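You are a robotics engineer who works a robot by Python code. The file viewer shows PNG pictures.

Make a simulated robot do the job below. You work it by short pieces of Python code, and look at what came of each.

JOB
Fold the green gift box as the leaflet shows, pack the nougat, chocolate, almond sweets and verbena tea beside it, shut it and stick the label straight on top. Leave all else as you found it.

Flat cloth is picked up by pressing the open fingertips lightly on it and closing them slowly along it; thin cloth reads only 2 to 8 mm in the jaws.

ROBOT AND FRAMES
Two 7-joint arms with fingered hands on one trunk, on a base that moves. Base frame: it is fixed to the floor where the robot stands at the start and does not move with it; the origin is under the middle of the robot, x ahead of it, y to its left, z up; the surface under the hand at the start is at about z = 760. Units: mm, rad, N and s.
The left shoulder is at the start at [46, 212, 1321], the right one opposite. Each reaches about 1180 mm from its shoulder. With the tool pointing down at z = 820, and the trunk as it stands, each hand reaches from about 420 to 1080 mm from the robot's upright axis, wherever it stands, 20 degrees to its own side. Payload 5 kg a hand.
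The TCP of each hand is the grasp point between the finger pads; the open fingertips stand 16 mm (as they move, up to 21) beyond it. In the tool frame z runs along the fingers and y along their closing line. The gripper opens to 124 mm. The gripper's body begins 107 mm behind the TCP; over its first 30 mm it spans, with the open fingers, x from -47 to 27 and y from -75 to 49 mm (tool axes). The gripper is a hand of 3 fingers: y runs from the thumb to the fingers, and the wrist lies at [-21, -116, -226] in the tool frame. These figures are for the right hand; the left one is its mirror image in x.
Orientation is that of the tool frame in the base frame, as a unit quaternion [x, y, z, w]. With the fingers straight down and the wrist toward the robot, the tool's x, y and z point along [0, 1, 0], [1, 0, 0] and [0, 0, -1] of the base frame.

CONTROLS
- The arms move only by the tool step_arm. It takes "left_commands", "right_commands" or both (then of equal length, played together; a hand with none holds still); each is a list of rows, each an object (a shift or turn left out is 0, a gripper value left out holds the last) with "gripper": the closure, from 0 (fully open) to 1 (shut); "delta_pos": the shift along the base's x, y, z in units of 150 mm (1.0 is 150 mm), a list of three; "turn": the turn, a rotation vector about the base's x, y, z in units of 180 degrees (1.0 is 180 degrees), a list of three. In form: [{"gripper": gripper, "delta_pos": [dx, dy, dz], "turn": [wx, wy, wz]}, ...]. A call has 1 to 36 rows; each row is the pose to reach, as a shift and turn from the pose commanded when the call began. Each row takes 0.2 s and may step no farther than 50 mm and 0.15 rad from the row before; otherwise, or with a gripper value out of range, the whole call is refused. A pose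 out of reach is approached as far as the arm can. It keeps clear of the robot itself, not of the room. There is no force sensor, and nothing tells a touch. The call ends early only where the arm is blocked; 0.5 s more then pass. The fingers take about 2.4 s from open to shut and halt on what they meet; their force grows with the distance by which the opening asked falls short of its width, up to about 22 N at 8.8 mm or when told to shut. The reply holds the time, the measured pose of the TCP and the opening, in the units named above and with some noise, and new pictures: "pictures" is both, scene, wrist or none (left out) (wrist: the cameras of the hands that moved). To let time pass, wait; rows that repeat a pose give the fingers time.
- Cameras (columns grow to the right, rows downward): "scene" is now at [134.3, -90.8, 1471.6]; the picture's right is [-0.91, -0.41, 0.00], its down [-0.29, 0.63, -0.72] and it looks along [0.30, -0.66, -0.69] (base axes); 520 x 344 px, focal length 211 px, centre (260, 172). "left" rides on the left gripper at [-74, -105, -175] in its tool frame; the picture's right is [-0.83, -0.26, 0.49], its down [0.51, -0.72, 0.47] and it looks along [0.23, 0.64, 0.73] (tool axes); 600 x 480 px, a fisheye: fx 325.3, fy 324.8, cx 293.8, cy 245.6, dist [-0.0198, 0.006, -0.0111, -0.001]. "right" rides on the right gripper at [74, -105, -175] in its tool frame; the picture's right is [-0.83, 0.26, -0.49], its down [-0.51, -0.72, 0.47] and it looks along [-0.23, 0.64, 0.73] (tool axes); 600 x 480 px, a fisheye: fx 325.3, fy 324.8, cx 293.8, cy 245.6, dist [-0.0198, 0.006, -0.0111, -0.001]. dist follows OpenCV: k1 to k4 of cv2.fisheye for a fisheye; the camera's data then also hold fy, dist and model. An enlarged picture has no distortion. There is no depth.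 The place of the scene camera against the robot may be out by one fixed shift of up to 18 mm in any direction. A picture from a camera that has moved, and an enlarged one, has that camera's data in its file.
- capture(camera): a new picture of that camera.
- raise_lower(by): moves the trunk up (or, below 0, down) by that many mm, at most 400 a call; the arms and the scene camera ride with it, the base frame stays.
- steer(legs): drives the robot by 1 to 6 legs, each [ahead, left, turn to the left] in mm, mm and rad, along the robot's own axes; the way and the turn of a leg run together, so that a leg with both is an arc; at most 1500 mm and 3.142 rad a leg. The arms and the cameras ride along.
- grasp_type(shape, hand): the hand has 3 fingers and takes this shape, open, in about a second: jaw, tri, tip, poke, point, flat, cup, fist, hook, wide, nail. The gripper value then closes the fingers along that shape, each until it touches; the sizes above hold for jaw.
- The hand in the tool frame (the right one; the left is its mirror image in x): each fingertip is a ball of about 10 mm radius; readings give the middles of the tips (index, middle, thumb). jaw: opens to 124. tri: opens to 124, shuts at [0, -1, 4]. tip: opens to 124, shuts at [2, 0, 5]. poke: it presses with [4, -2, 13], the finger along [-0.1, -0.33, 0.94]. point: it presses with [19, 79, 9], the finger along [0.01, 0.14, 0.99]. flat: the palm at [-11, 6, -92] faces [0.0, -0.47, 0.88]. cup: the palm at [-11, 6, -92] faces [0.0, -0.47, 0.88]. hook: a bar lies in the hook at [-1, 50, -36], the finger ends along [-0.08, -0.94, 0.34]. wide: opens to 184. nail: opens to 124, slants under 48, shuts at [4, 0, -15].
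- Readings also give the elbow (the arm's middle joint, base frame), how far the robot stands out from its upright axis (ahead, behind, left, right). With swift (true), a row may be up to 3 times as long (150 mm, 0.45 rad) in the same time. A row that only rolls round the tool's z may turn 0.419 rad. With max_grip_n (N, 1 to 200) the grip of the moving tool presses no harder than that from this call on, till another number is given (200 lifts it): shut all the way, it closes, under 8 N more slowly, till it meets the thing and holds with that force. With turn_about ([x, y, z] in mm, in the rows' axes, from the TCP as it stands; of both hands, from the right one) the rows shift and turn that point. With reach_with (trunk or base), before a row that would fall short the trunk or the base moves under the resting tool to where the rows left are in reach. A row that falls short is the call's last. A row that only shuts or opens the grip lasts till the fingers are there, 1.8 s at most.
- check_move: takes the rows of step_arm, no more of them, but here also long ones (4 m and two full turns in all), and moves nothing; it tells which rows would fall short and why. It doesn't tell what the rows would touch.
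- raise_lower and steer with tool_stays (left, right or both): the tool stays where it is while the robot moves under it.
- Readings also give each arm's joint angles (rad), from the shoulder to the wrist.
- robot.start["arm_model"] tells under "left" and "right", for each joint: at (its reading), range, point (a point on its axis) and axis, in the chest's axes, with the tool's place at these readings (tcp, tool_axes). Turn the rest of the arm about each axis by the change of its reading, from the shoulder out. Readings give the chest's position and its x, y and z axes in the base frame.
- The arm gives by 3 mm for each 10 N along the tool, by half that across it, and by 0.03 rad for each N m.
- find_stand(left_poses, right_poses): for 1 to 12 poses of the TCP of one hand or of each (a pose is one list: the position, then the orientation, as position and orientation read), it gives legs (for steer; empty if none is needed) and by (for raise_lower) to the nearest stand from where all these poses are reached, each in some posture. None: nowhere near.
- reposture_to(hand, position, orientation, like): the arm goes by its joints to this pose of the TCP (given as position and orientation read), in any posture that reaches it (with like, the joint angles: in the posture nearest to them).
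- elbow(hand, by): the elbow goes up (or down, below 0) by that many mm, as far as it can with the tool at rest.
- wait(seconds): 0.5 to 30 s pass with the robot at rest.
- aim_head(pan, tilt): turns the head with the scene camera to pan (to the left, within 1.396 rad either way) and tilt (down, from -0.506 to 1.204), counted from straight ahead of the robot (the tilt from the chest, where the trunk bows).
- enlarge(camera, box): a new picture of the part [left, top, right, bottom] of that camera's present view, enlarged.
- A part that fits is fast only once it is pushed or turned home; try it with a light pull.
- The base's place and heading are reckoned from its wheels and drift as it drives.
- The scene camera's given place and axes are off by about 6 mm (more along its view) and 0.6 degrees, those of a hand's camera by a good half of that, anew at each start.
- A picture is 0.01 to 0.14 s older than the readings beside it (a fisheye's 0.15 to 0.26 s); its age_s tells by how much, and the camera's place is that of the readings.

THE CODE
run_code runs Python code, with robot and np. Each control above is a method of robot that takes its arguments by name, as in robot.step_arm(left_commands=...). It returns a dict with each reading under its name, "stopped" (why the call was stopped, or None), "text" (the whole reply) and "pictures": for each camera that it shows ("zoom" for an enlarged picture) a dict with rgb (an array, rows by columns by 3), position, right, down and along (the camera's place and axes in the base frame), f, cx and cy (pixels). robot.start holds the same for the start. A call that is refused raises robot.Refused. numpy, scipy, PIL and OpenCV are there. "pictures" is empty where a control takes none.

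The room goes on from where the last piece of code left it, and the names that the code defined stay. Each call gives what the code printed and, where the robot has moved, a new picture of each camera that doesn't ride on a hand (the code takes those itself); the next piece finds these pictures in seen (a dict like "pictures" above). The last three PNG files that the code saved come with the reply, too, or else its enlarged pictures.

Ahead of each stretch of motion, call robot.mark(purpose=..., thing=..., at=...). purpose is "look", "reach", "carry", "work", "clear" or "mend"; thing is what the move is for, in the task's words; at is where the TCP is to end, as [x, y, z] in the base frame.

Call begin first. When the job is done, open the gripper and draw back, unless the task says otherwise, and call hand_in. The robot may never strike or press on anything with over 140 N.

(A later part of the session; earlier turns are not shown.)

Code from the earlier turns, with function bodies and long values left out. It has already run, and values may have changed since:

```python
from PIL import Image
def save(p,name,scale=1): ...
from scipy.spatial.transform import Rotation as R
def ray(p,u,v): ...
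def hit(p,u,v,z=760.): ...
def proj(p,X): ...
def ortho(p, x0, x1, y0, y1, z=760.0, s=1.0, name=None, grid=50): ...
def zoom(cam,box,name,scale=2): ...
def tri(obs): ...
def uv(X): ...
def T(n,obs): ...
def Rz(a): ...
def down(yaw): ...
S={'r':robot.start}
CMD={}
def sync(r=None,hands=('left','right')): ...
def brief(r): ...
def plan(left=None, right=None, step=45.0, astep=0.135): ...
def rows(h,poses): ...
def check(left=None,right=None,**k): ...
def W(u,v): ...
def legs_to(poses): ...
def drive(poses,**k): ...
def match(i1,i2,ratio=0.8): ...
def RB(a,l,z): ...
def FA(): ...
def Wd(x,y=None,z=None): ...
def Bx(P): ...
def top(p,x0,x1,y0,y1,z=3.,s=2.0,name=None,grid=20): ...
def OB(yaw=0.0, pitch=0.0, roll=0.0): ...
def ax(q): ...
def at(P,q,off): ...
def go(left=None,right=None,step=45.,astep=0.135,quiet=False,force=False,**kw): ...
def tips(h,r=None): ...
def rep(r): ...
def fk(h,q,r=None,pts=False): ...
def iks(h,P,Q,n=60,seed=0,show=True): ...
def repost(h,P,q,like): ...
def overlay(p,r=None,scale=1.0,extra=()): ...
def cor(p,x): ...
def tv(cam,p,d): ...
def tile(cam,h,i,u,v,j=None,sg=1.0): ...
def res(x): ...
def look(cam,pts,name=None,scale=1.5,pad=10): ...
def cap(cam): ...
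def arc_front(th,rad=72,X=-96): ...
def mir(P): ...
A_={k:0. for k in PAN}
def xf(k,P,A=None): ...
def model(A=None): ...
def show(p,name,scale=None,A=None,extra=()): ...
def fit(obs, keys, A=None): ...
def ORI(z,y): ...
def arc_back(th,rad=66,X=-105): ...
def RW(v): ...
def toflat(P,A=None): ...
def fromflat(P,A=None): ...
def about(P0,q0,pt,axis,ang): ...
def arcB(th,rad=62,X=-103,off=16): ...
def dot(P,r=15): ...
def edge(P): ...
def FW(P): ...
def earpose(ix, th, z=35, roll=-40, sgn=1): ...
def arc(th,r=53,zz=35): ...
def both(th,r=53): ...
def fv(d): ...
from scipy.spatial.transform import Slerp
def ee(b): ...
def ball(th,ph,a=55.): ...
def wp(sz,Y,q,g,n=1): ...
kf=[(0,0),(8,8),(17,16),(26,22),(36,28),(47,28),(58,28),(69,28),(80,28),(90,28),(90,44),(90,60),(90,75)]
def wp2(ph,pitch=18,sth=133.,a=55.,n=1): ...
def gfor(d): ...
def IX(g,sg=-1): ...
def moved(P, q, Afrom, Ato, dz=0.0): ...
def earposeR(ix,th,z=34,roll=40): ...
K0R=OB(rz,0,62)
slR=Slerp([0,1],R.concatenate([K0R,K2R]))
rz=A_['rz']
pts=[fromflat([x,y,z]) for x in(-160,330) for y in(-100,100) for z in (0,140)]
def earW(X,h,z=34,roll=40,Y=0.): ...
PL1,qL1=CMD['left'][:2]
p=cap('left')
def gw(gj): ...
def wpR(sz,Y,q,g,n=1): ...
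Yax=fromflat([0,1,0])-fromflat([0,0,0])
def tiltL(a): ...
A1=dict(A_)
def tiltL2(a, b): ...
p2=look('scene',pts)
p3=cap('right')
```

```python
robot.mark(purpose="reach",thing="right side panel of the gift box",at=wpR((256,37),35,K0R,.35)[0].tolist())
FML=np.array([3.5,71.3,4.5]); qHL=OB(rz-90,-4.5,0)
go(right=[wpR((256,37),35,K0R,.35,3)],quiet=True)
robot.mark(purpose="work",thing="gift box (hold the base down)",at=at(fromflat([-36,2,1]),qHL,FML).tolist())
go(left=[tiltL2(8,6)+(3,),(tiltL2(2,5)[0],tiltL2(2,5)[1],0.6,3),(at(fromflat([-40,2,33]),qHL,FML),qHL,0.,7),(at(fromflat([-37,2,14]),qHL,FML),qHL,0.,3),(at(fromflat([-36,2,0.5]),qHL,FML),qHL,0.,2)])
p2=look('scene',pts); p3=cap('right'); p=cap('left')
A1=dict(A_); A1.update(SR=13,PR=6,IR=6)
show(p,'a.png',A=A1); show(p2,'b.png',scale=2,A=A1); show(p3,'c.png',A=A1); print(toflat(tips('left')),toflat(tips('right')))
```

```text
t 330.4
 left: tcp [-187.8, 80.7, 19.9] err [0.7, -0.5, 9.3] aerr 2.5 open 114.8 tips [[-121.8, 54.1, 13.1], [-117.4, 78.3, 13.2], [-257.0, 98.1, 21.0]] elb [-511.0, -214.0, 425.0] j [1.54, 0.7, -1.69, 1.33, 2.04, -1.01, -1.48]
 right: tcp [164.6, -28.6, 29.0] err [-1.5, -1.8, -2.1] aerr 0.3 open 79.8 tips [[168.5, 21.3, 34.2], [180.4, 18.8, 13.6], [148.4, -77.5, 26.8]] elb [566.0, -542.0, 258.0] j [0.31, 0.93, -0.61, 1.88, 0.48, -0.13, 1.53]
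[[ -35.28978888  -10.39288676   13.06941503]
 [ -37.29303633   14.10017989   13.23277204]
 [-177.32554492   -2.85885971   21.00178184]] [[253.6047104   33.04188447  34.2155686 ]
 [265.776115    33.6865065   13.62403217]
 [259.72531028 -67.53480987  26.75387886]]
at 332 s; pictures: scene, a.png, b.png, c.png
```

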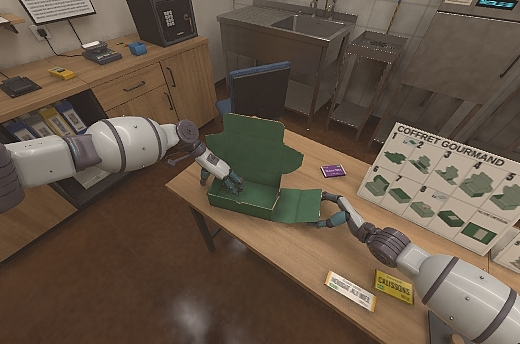

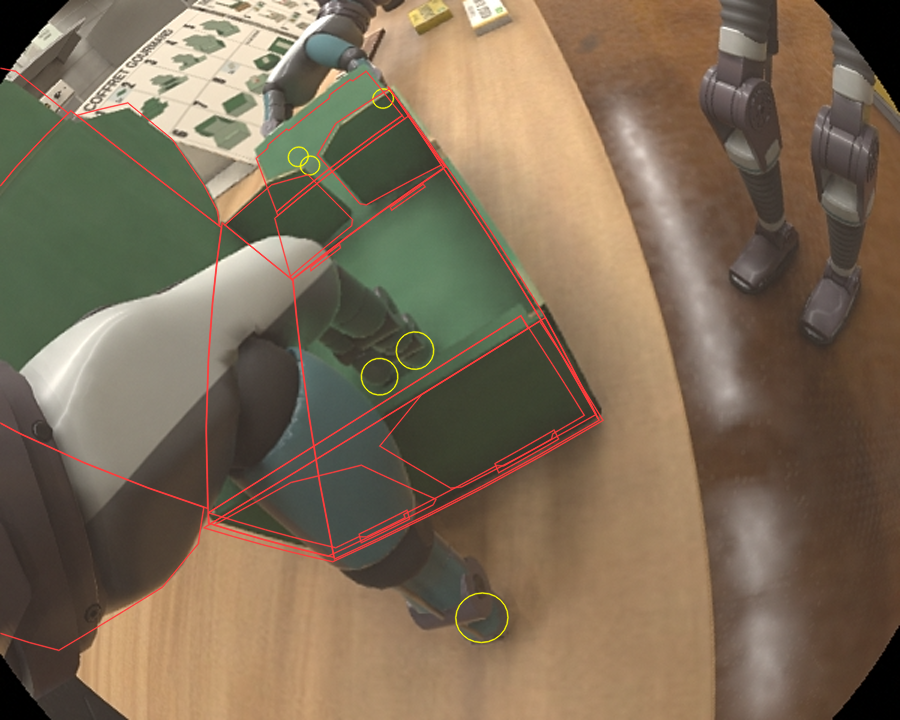

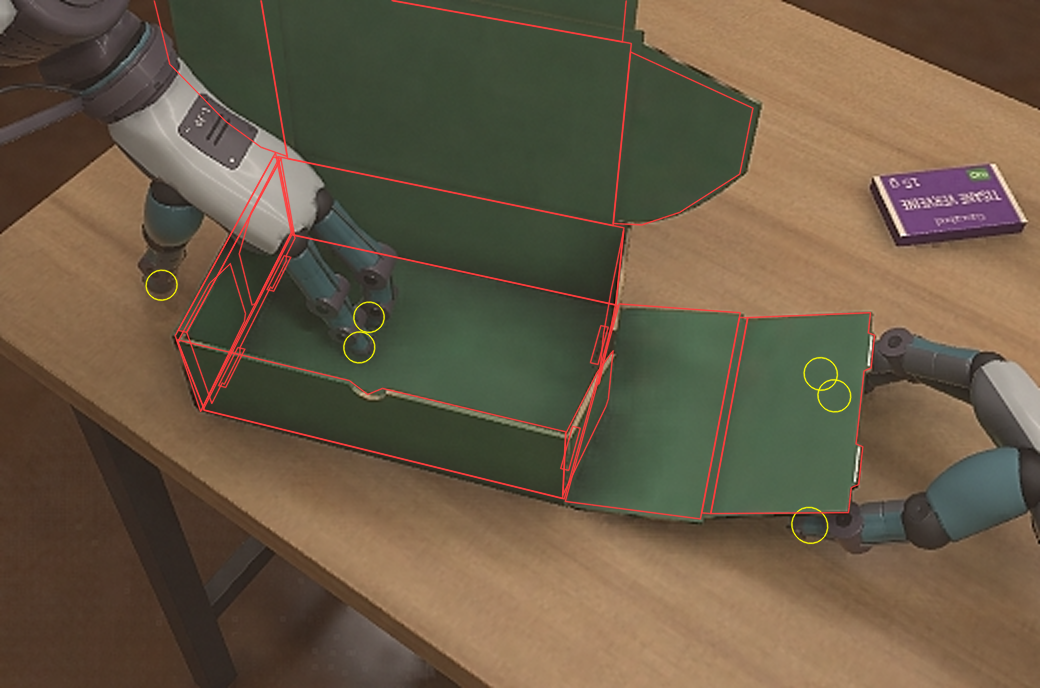

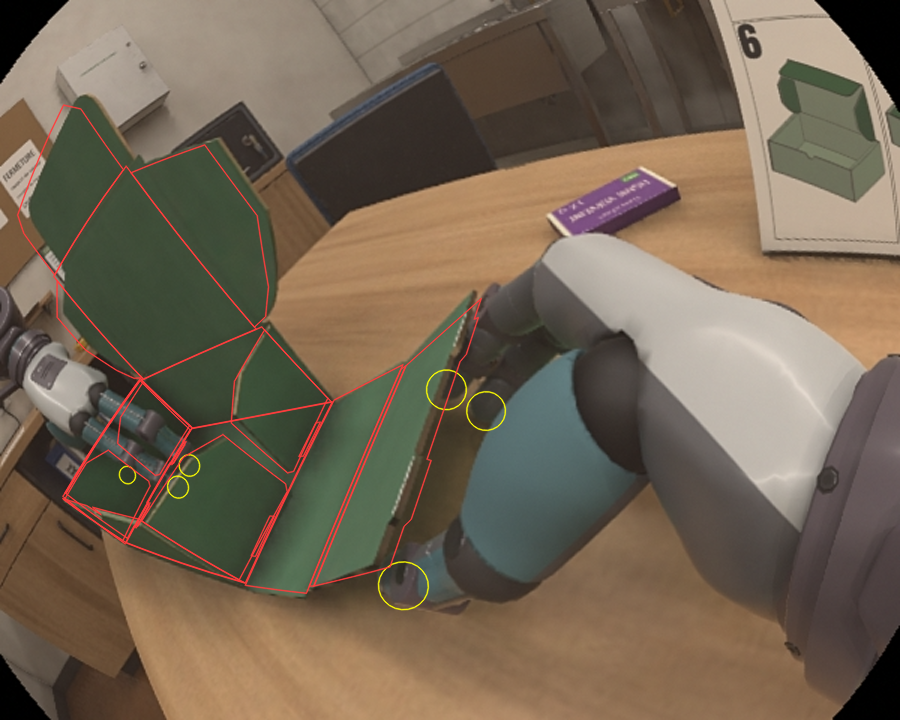

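```python
d=fromflat([2,-1.5,0])-fromflat([0,0,0]); A_['x']+=d[0]; A_['y']+=d[1]
st1R=[]
for th,ph in kf:
    t=np.clip((th+ph-16)/140,0,1); st1R.append(wpR(ball(th,ph),35-44*t,slR(t),0.35))
robot.mark(purpose="work",thing="right side wall of the gift box",at=FW([117,0,34]).tolist())
go(right=st1R[2:9])
p2=look('scene',pts); p3=cap('right'); p=cap('left')
A1=dict(A_); A1.update(SR=82,PR=15,IR=15,eFR=85)
show(p,'a.png',A=A1); show(p2,'b.png',scale=2,A=A1); show(p3,'c.png',A=A1); print(toflat(tips('left')),toflat(tips('right')))
```

```text
t 335.8
 left: tcp [-185.6, 80.8, 20.3] err [2.9, -0.4, 9.7] aerr 2.9 open 116.0 tips [[-119.6, 54.0, 14.0], [-115.5, 77.8, 12.6], [-254.8, 98.3, 20.8]] elb [-511.0, -211.0, 421.0] j [1.54, 0.7, -1.68, 1.33, 2.05, -1.0, -1.48]
 right: tcp [77.0, -3.9, 125.0] err [-0.7, -3.0, -0.0] aerr 0.3 open 79.7 tips [[39.0, 23.2, 143.6], [52.9, 41.1, 135.8], [106.6, -38.6, 100.9]] elb [587.0, -307.0, 469.0] j [1.6, 1.03, -1.88, 1.9, -0.09, 0.11, 1.68]
[[ -35.15916905   -8.42581663   14.03325056]
 [ -37.3601829    15.59632213   12.57984511]
 [-177.23786424   -0.59870675   20.83183297]] [[126.04785189   2.89052091 143.63127991]
 [134.79869899  23.75742959 135.8489411 ]
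 [207.28350261 -39.30209682 100.86023758]]
at 338 s; pictures: scene, a.png, b.png, c.png
```

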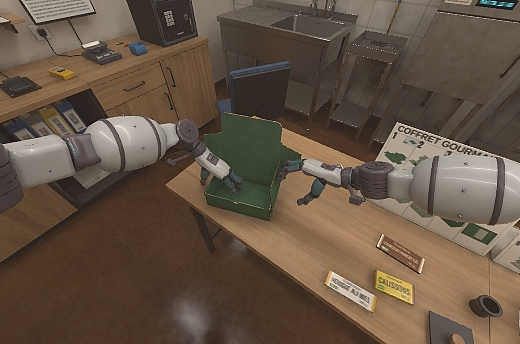

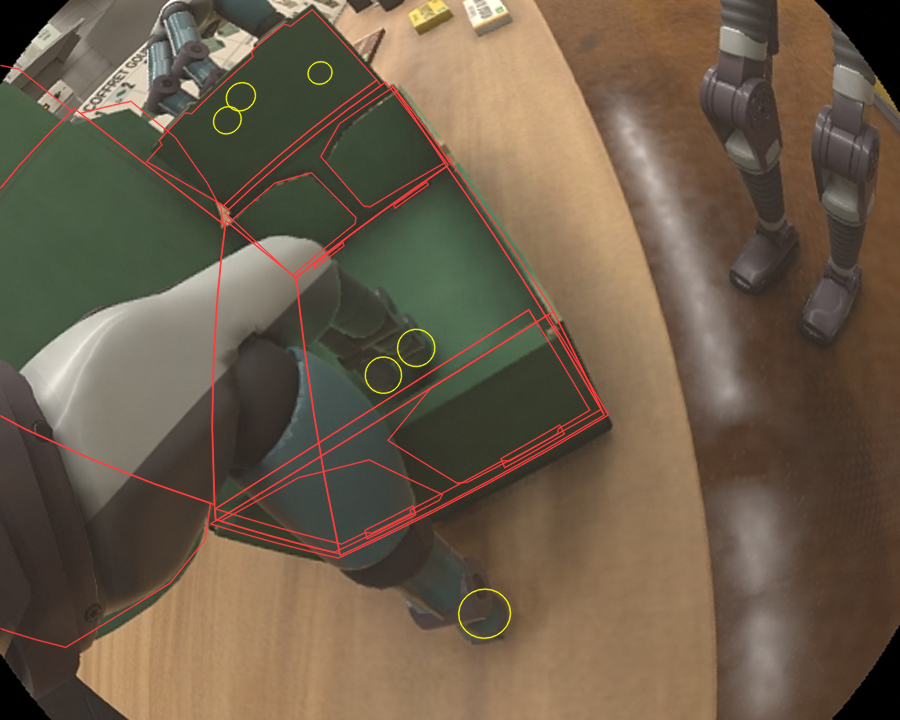

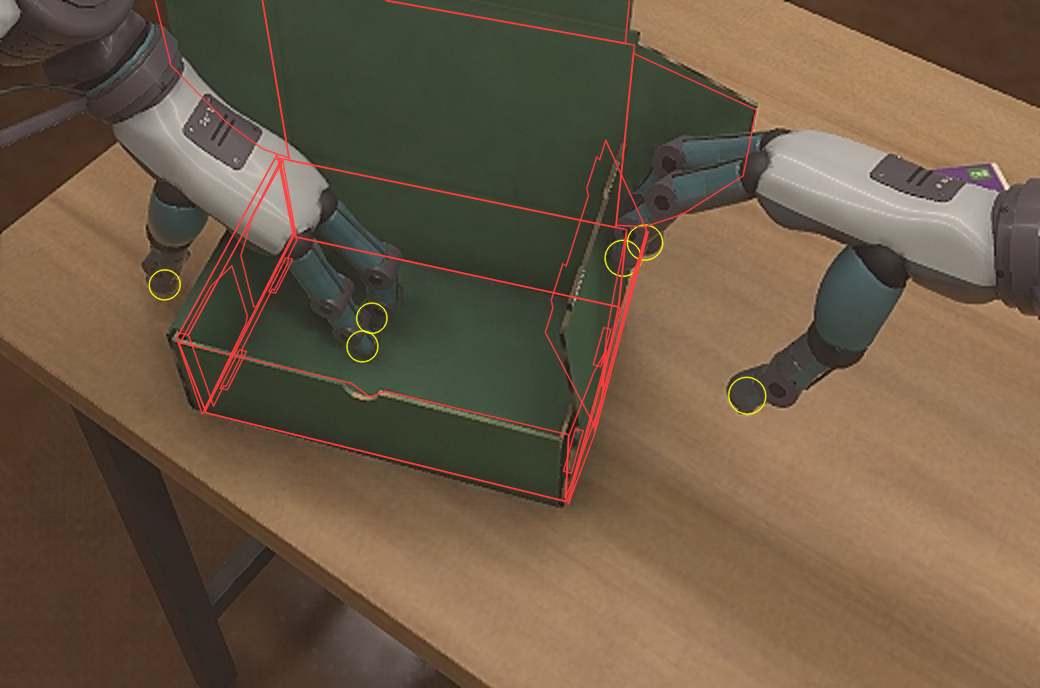

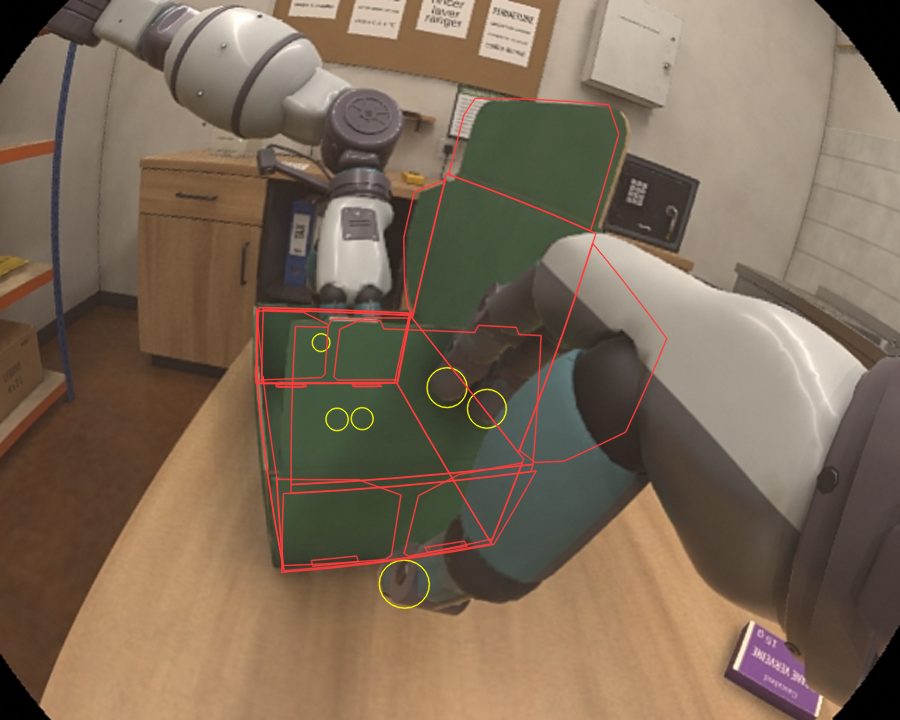

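```python
fit([(p2,2,(564,505),'base',(118,-77.5,-1.5)),(p2,2,(194,409),'base',(-120.5,-77,-1.5)),(p,1.5,(611,427),'base',(-120.5,-77,-1.5)),(p3,1.5,(274,567),'base',(120.5,-77,-1.5))],['x','y','rz'])
rz=A_['rz']; K0R=OB(rz,0,62); K2R=OB(rz+90,18,0); slR=Slerp([0,1],R.concatenate([K0R,K2R]))
st1R=[]
for th,ph in kf:
    t=np.clip((th+ph-16)/140,0,1); st1R.append(wpR(ball(th,ph),35-44*t,slR(t),0.35))
def wp2R(ph,pitch=18,sth=133.,a=55.,n=1):
    b=ball(90,ph,a); g=gfor((sth-b[0])/np.cos(np.radians(pitch))); return wpR(b,-9,OB(rz+90,pitch,0),g,n)
go(right=st1R[9:12]+[wp2R(75,sth=150),wp2R(90,sth=141),wp2R(105,sth=136,n=2),wp2R(118,18,n=2),wp2R(131,16,n=2),wp2R(144,14,n=2),wp2R(156,12,n=2)])
p2=look('scene',pts); p3=cap('right'); p=cap('left')
A1=dict(A_); A1.update(SR=90,PR=80,IR=76,eFR=90,eBR=90)
show(p,'a.png',A=A1); show(p2,'b.png',scale=2,A=A1); show(p3,'c.png',A=A1); print(toflat(tips('left')),toflat(tips('right')))
```

```text
{'x': -86.0, 'y': 53.5, 'rz': -16.0} res [3.5 1.4 0.4 3.1]
t 344.1
 left: tcp [-187.7, 79.7, 20.5] err [0.7, -1.5, 9.9] aerr 2.8 open 117.2 tips [[-121.8, 52.9, 14.1], [-113.8, 76.6, 13.6], [-257.0, 97.2, 21.2]] elb [-513.0, -215.0, 425.0] j [1.55, 0.7, -1.68, 1.33, 2.04, -1.01, -1.48]
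 right: tcp [16.9, 23.3, 40.6] err [0.0, -0.5, 2.0] aerr 0.1 open 39.4 tips [[-13.4, 23.3, 41.4], [-9.1, 46.0, 42.9], [41.1, 17.0, 32.5]] elb [463.0, -170.0, 526.0] j [1.87, 0.65, -2.28, 1.72, -0.27, 0.12, 1.59]
[[ -34.17462707  -10.38662729   14.09205058]
 [ -33.0759855    14.54922701   13.63800569]
 [-176.35314507   -5.00646126   21.17462302]] [[ 7.81746111e+01 -9.02336621e+00  4.13951211e+01]
 [ 7.60086361e+01  1.39745010e+01  4.28670775e+01]
 [ 1.32297578e+02 -6.06319625e-02  3.24853590e+01]]
at 346 s; pictures: scene, a.png, b.png, c.png
```

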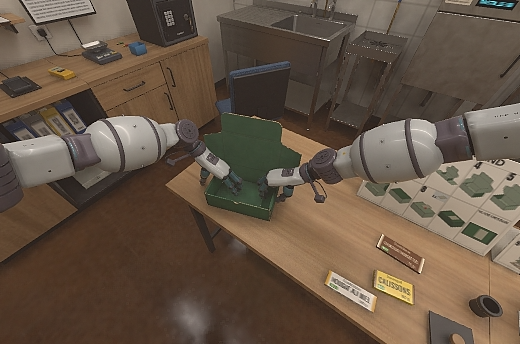

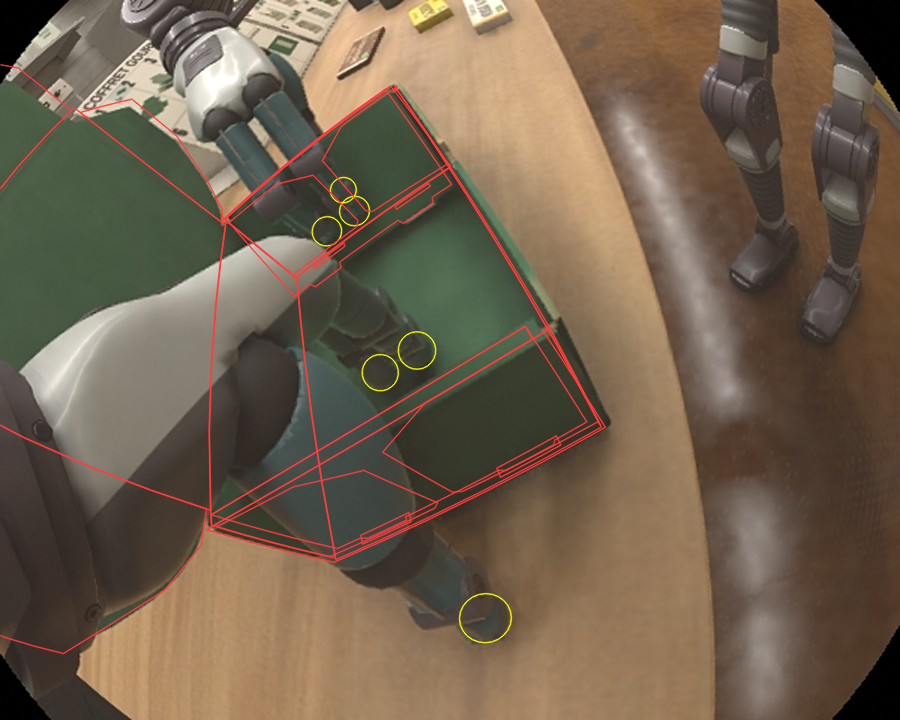

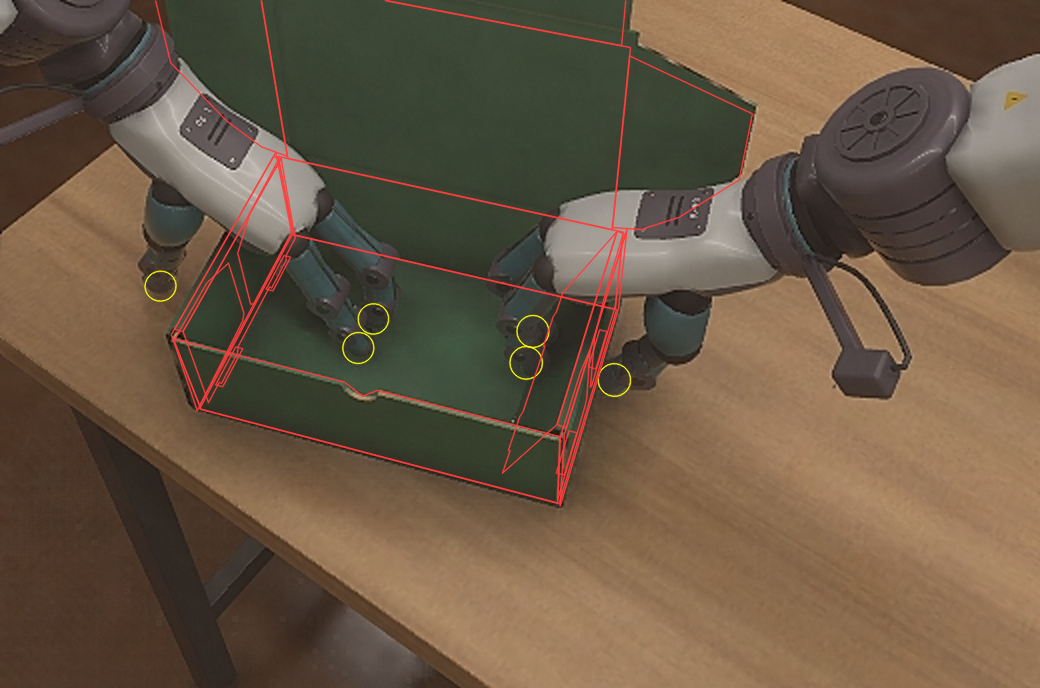

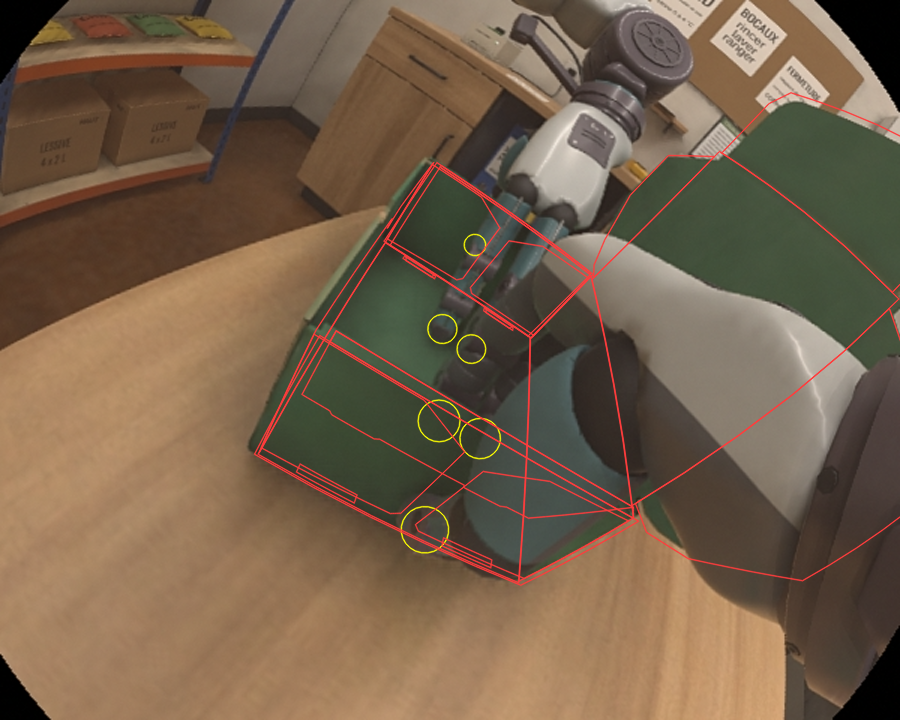

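```python
def pinR(X,z,pitch,g,n): 
    q=OB(rz+90,pitch,0); return (at(fromflat([X,0,z]),q,[0,0,3]),q,g,n)
go(right=[pinR(111,36,14,0.9,3),pinR(114,36,18,1.,4),pinR(117,36,26,1.,5),(None,None,1.,2)])
print(toflat(tips('right')))
pa=look('left',[fromflat([x,y,z]) for x in(118,90) for y in(-75,20) for z in (0,50)],pad=4); Image.fromarray(pa['rgb']).resize((900,900)).save('a.png')
p2=look('scene',pts); A1.update(PR=90,IR=90); show(p2,'b.png',scale=2,A=A1)
```

```text
t 351.7
 left: tcp [-185.9, 80.1, 20.3] err [2.6, -1.1, 9.7] aerr 2.9 open 117.2 tips [[-119.9, 53.3, 14.0], [-111.7, 76.1, 13.9], [-255.1, 97.7, 20.8]] elb [-510.0, -216.0, 423.0] j [1.54, 0.7, -1.68, 1.32, 2.05, -1.0, -1.48]
 right: tcp [28.7, 21.9, 37.4] err [1.0, 1.0, -1.3] aerr 0.6 open 23.6 tips [[6.2, 19.3, 42.5], [11.8, 42.9, 43.4], [42.5, 18.0, 29.6]] elb [526.0, -251.0, 415.0] j [1.48, 0.83, -1.82, 1.67, -0.38, 0.27, 1.43]
[[ 98.07575399  -7.48850942  42.53915896]
 [ 96.95355535  16.81041125  43.42973457]
 [133.33158129   1.28796989  29.58693707]]
at 354 s; pictures: scene, a.png, b.png
```

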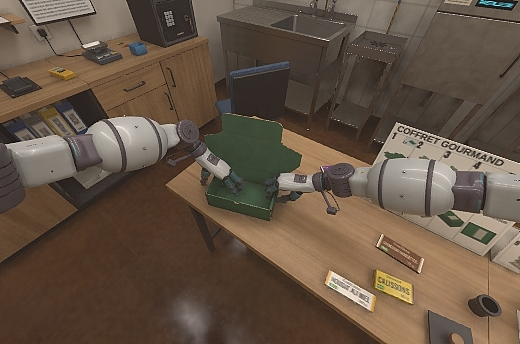

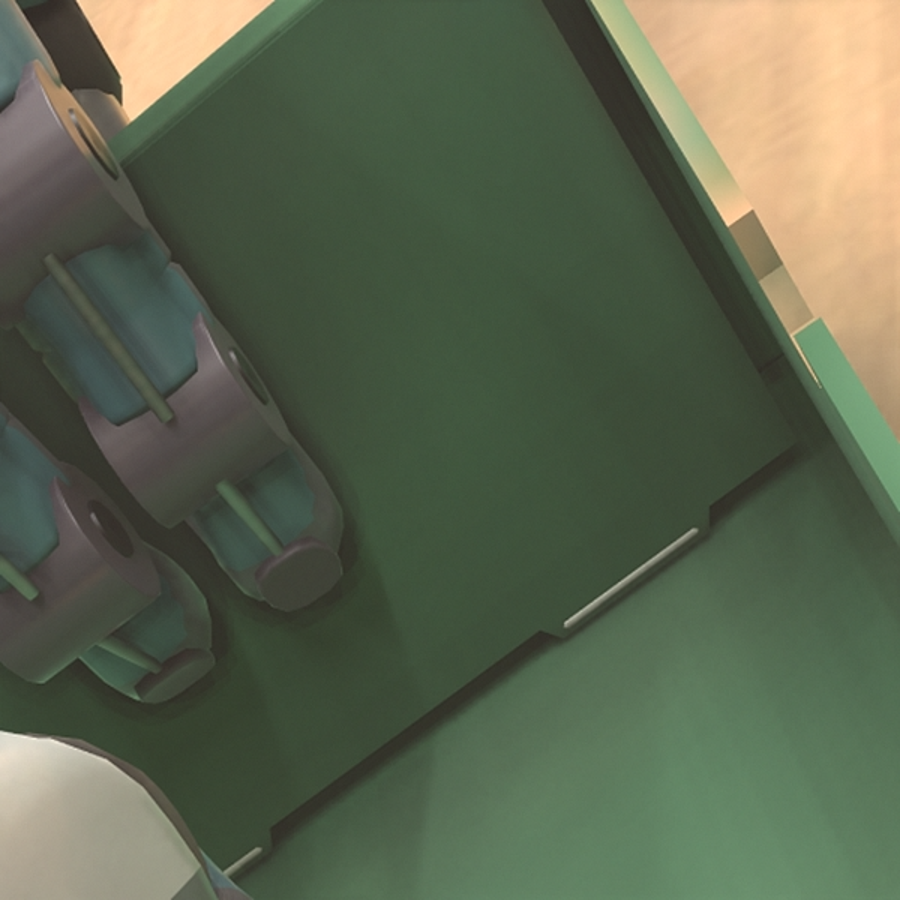

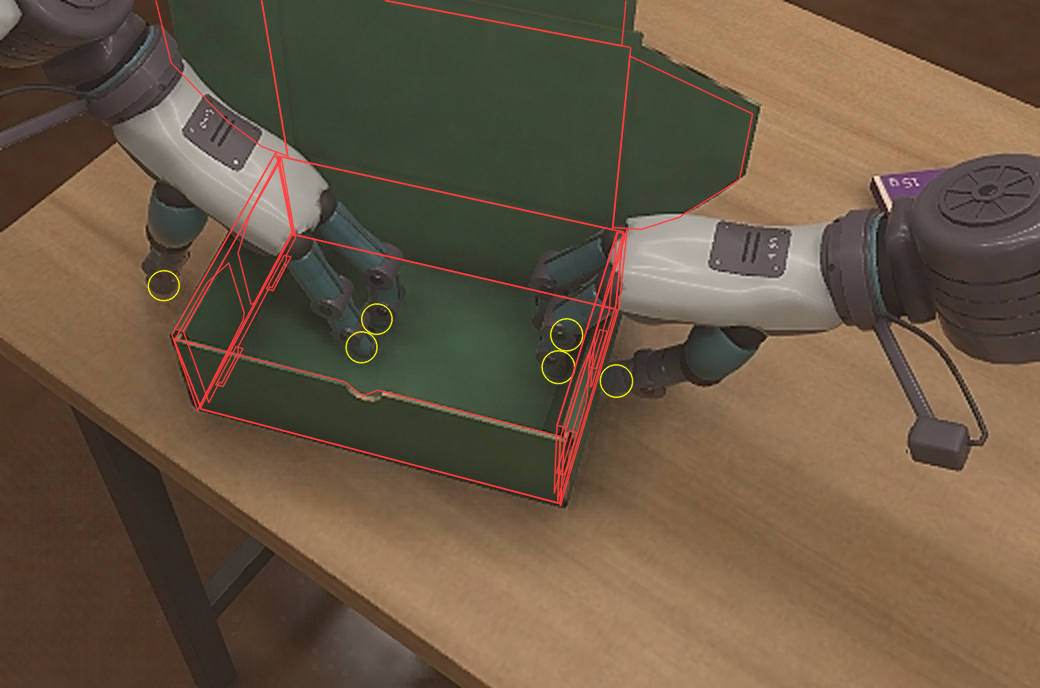

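```python
robot.mark(purpose="mend",thing="right side wall of the gift box",at=FW([117,0,28]).tolist())
go(right=[pinR(113,35,20,0.76,2),pinR(111,25,6,0.76,3),pinR(114,25,6,1.,3),(None,None,1.,4)],quiet=True)
print(toflat(tips('right')),S['r']['right_opening'])
c=toflat(tips('right')); zc=(c[:2,2].mean()+c[2,2])/2
go(right=[pinR(117,zc+0.5,21,1.,6),(None,None,1.,3)])
print(toflat(tips('right')))
pa=look('left',[fromflat([x,y,z]) for x in(118,90) for y in(-75,20) for z in (0,50)],pad=4); Image.fromarray(pa['rgb']).resize((900,900)).save('a.png')
p2=look('scene',pts); show(p2,'b.png',scale=2,A=A1)
```

```text
[[ 1.01112119e+02 -8.61255109e+00  2.50757197e+01]
 [ 1.00663855e+02  1.55889135e+01  2.54978236e+01]
 [ 1.32983690e+02 -6.59704807e-02  2.46898066e+01]] 16.2
t 360.7
 left: tcp [-185.8, 81.1, 20.1] err [2.7, -0.1, 9.5] aerr 2.9 open 117.2 tips [[-119.8, 54.4, 13.8], [-113.1, 77.4, 13.3], [-255.0, 98.7, 20.6]] elb [-512.0, -215.0, 423.0] j [1.54, 0.7, -1.68, 1.33, 2.05, -1.0, -1.48]
 right: tcp [30.3, 19.6, 27.3] err [2.8, -1.4, -1.0] aerr 0.4 open 10.4 tips [[15.4, 15.3, 28.2], [21.6, 37.3, 28.5], [40.8, 16.9, 20.7]] elb [513.0, -228.0, 441.0] j [1.59, 0.79, -1.96, 1.68, -0.4, 0.22, 1.51]
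[[108.04772599  -8.77123727  28.24268408]
 [107.8903204   14.12790389  28.4967664 ]
 [131.9951892   -0.23563234  20.65239726]]
at 363 s; pictures: scene, a.png, b.png
```

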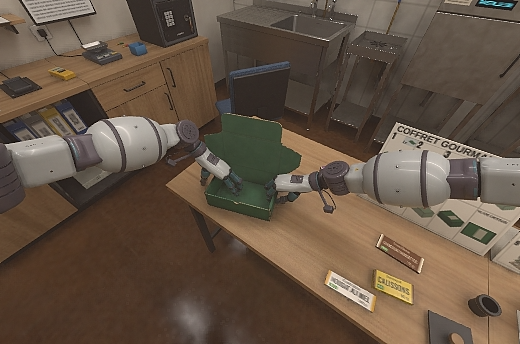

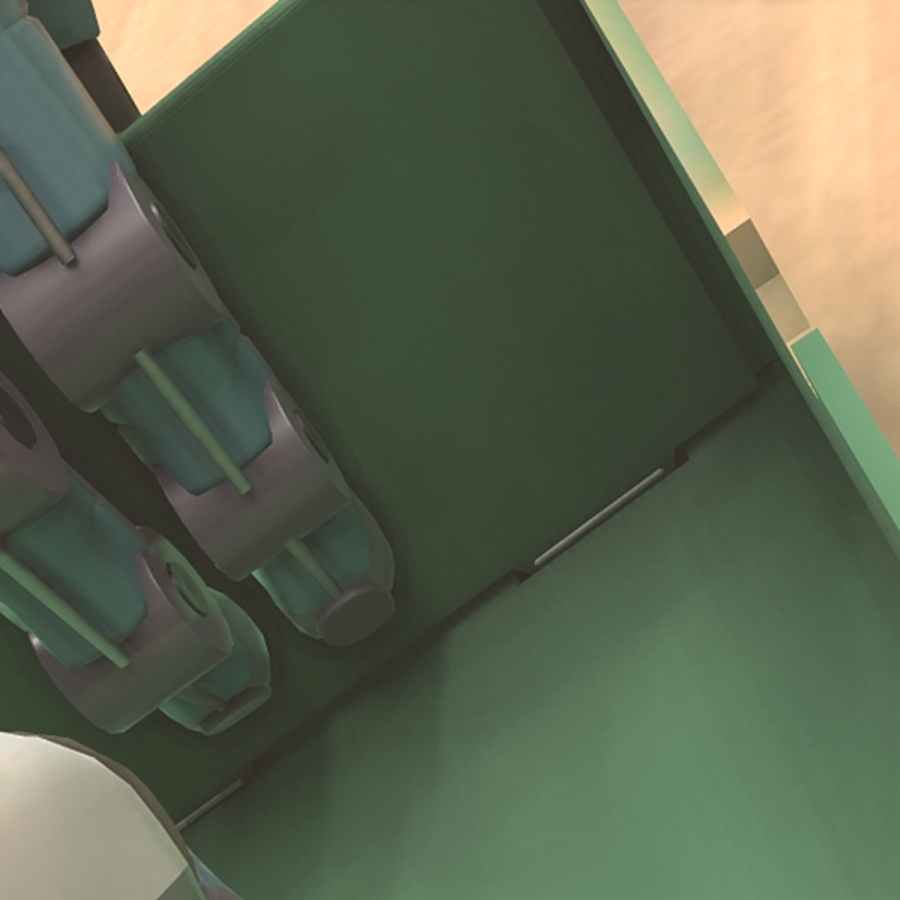

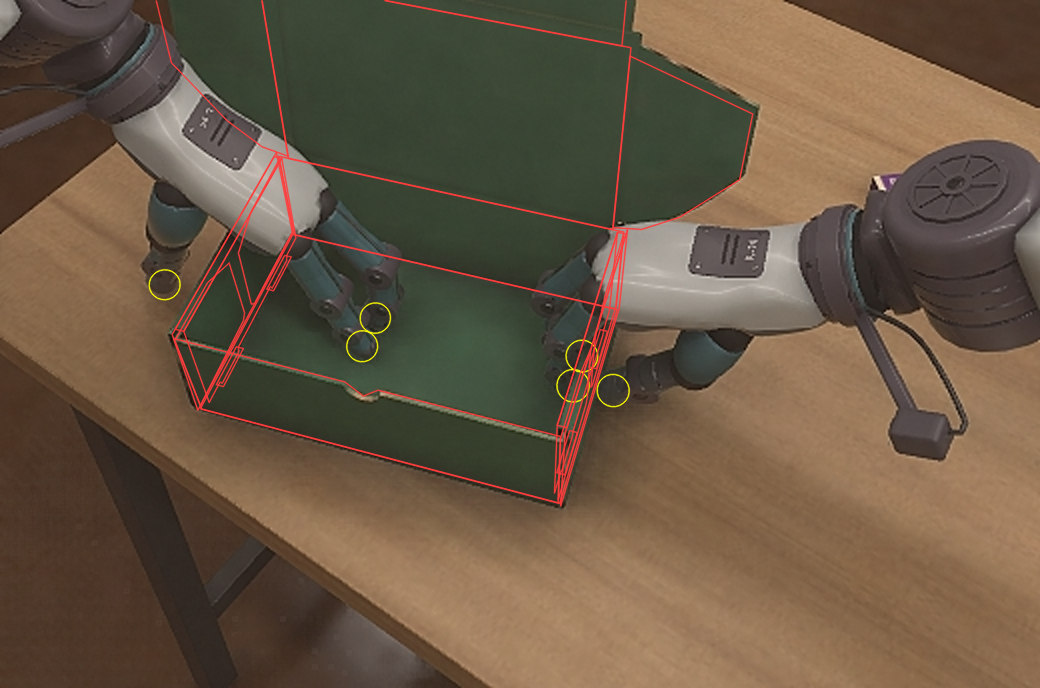

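```python
go(right=[pinR(119.5,24,6,1.,3)],quiet=True)
robot.mark(purpose="clear",thing="gift box",at=FW([125,-10,135]).tolist())
PLh,qLh=CMD['left'][:2]
go(right=[pinR(119.5,25,6,0.6,4),pinR(119.5,75,6,0.5,2),(FW([135,-25,135]),OB(rz+75,3,0),0.4)],left=[(PLh+[0,0,14],qLh,0.,4),(PLh+[0,0,60],qLh,0.,2),(PLh+[0,0,125]+fv([-25,-15,0]),OB(rz-80,0,0),0.)])
A_.update(SR=90,PR=90,IR=90,eFR=90,eBR=90)
pa=look('left',[fromflat([x,y,z]) for x in(118,100) for y in(-75,75) for z in (0,85)],pad=4); Image.fromarray(pa['rgb']).resize((900,900)).save('a.png')
pb=look('right',[fromflat([x,y,z]) for x in(-118,-100) for y in(-75,75) for z in (0,85)],pad=4); Image.fromarray(pb['rgb']).resize((900,900)).save('c.png')
p2=look('scene',[fromflat([x,y,z]) for x in(-160,160) for y in(-100,100) for z in (0,140)]); show(p2,'b.png',scale=2)
```

```text
t 369.9
 left: tcp [-218.7, 69.9, 136.1] err [-2.1, -3.8, 0.5] aerr 0.1 open 117.2 tips [[-149.3, 53.5, 132.1], [-145.1, 78.2, 131.1], [-289.8, 76.6, 134.5]] elb [-572.0, -251.0, 482.0] j [1.67, 0.87, -1.66, 1.53, 2.06, -1.02, -1.25]
 right: tcp [37.8, -8.4, 135.5] err [1.0, -0.7, 0.5] aerr 0.3 open 110.8 tips [[-22.6, 17.9, 134.6], [-9.6, 37.9, 133.7], [93.9, -42.5, 127.9]] elb [437.0, -172.0, 682.0] j [2.26, 0.57, -2.55, 2.0, 0.34, -0.18, 1.41]
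at 374 s; pictures: scene, a.png, c.png, b.png
```

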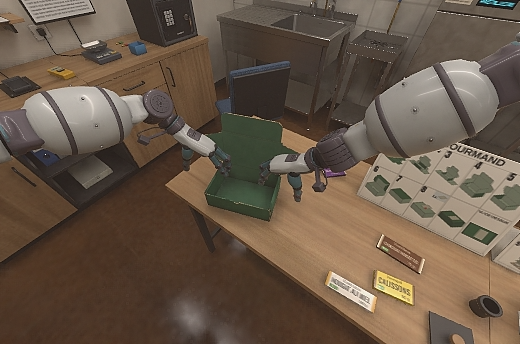

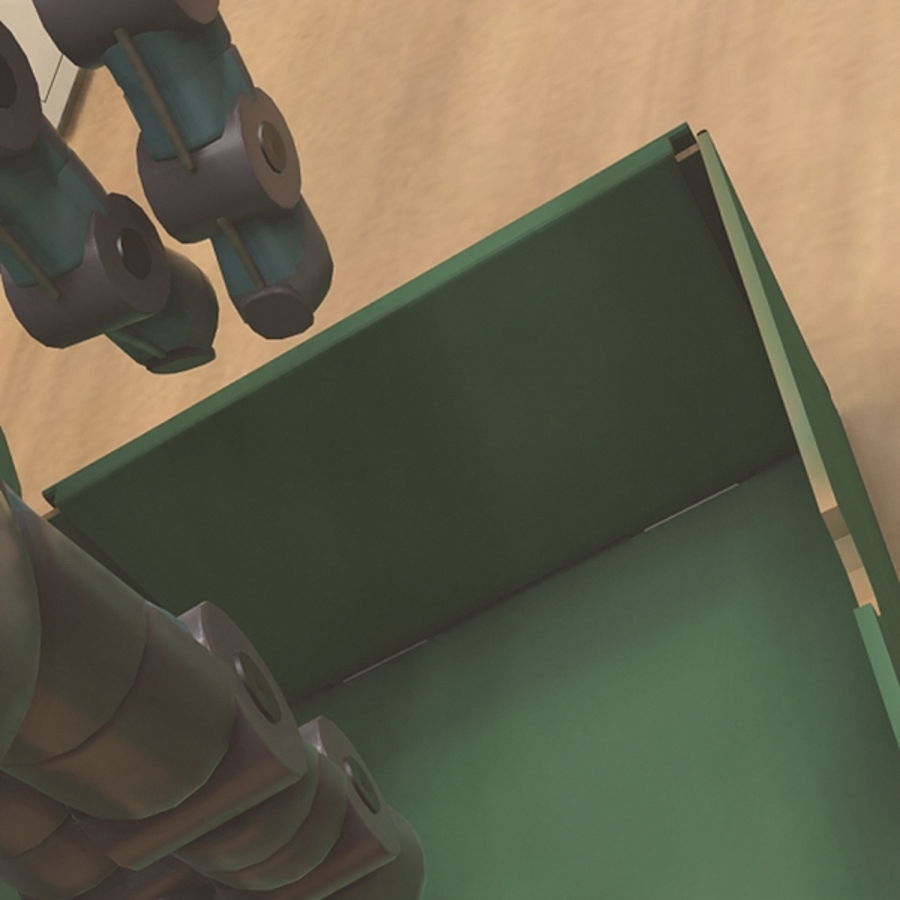

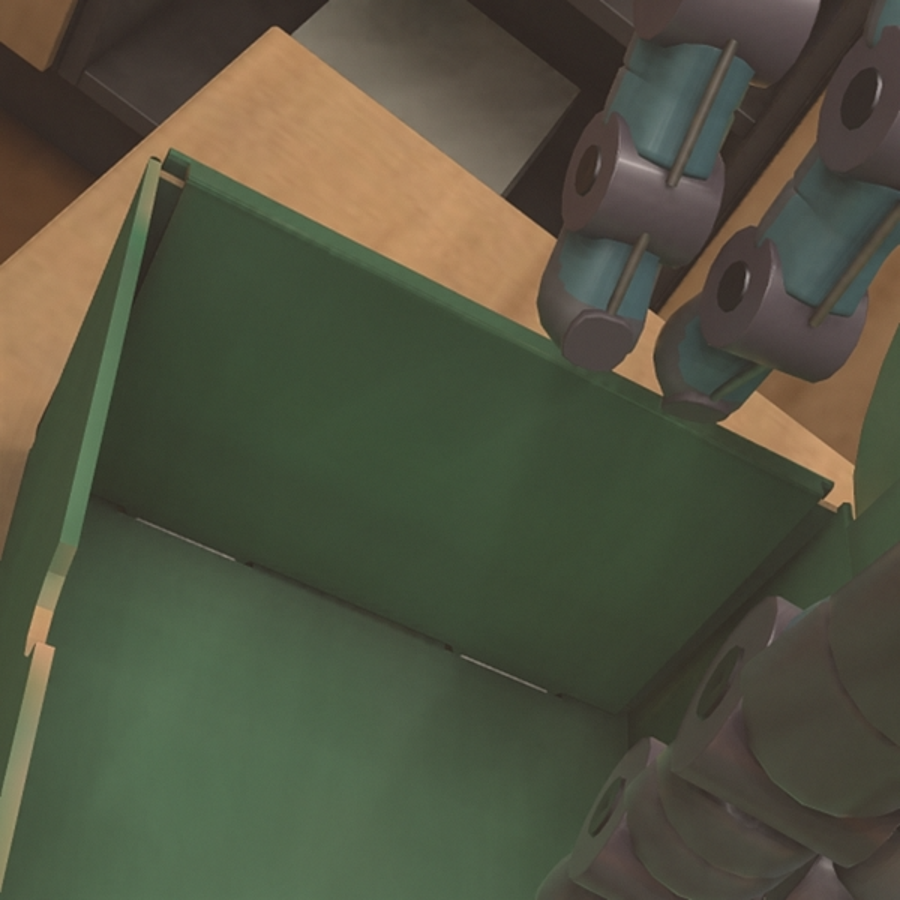

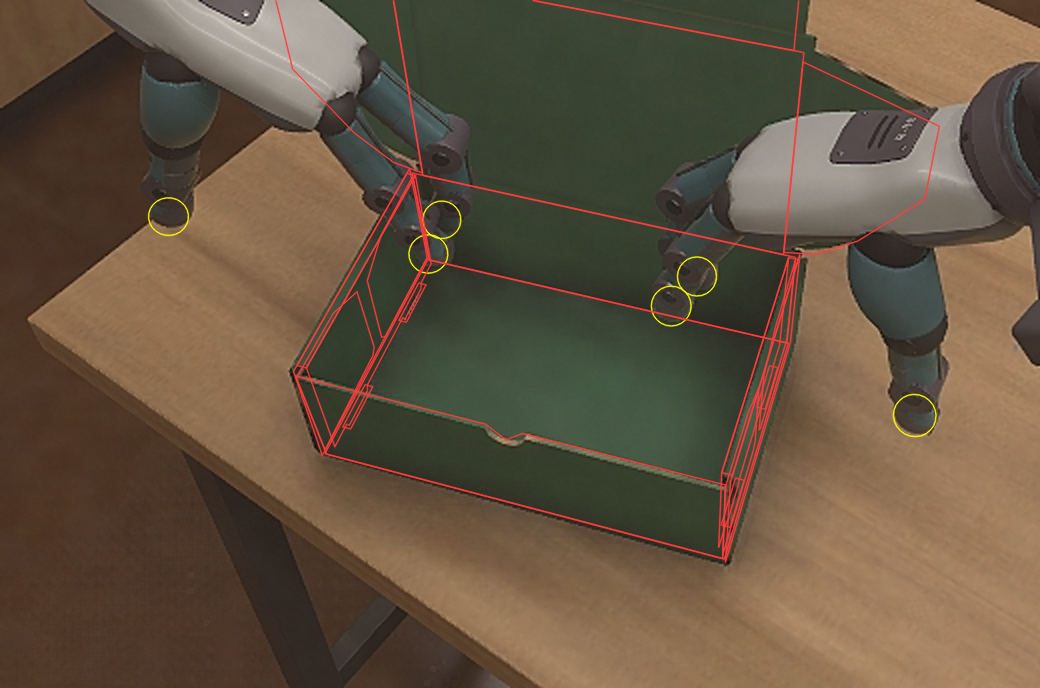

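```python
z1=robot.enlarge(camera='scene',box=[360,140,520,256])['pictures']['zoom']; Image.fromarray(z1['rgb']).resize((1300,int(1300*z1['rgb'].shape[0]/z1['rgb'].shape[1]))).save('a.png')
pi=look('scene',[[x,y,0] for x in(160,530) for y in(-335,-90)],pad=2); Image.fromarray(pi['rgb']).resize((1040,688)).save('b.png')
top(pi,150,540,-350,-80,z=15,s=2.8,name='c.png',grid=20)
```

```text
at 377 s; pictures: a.png, b.png, c.png
```

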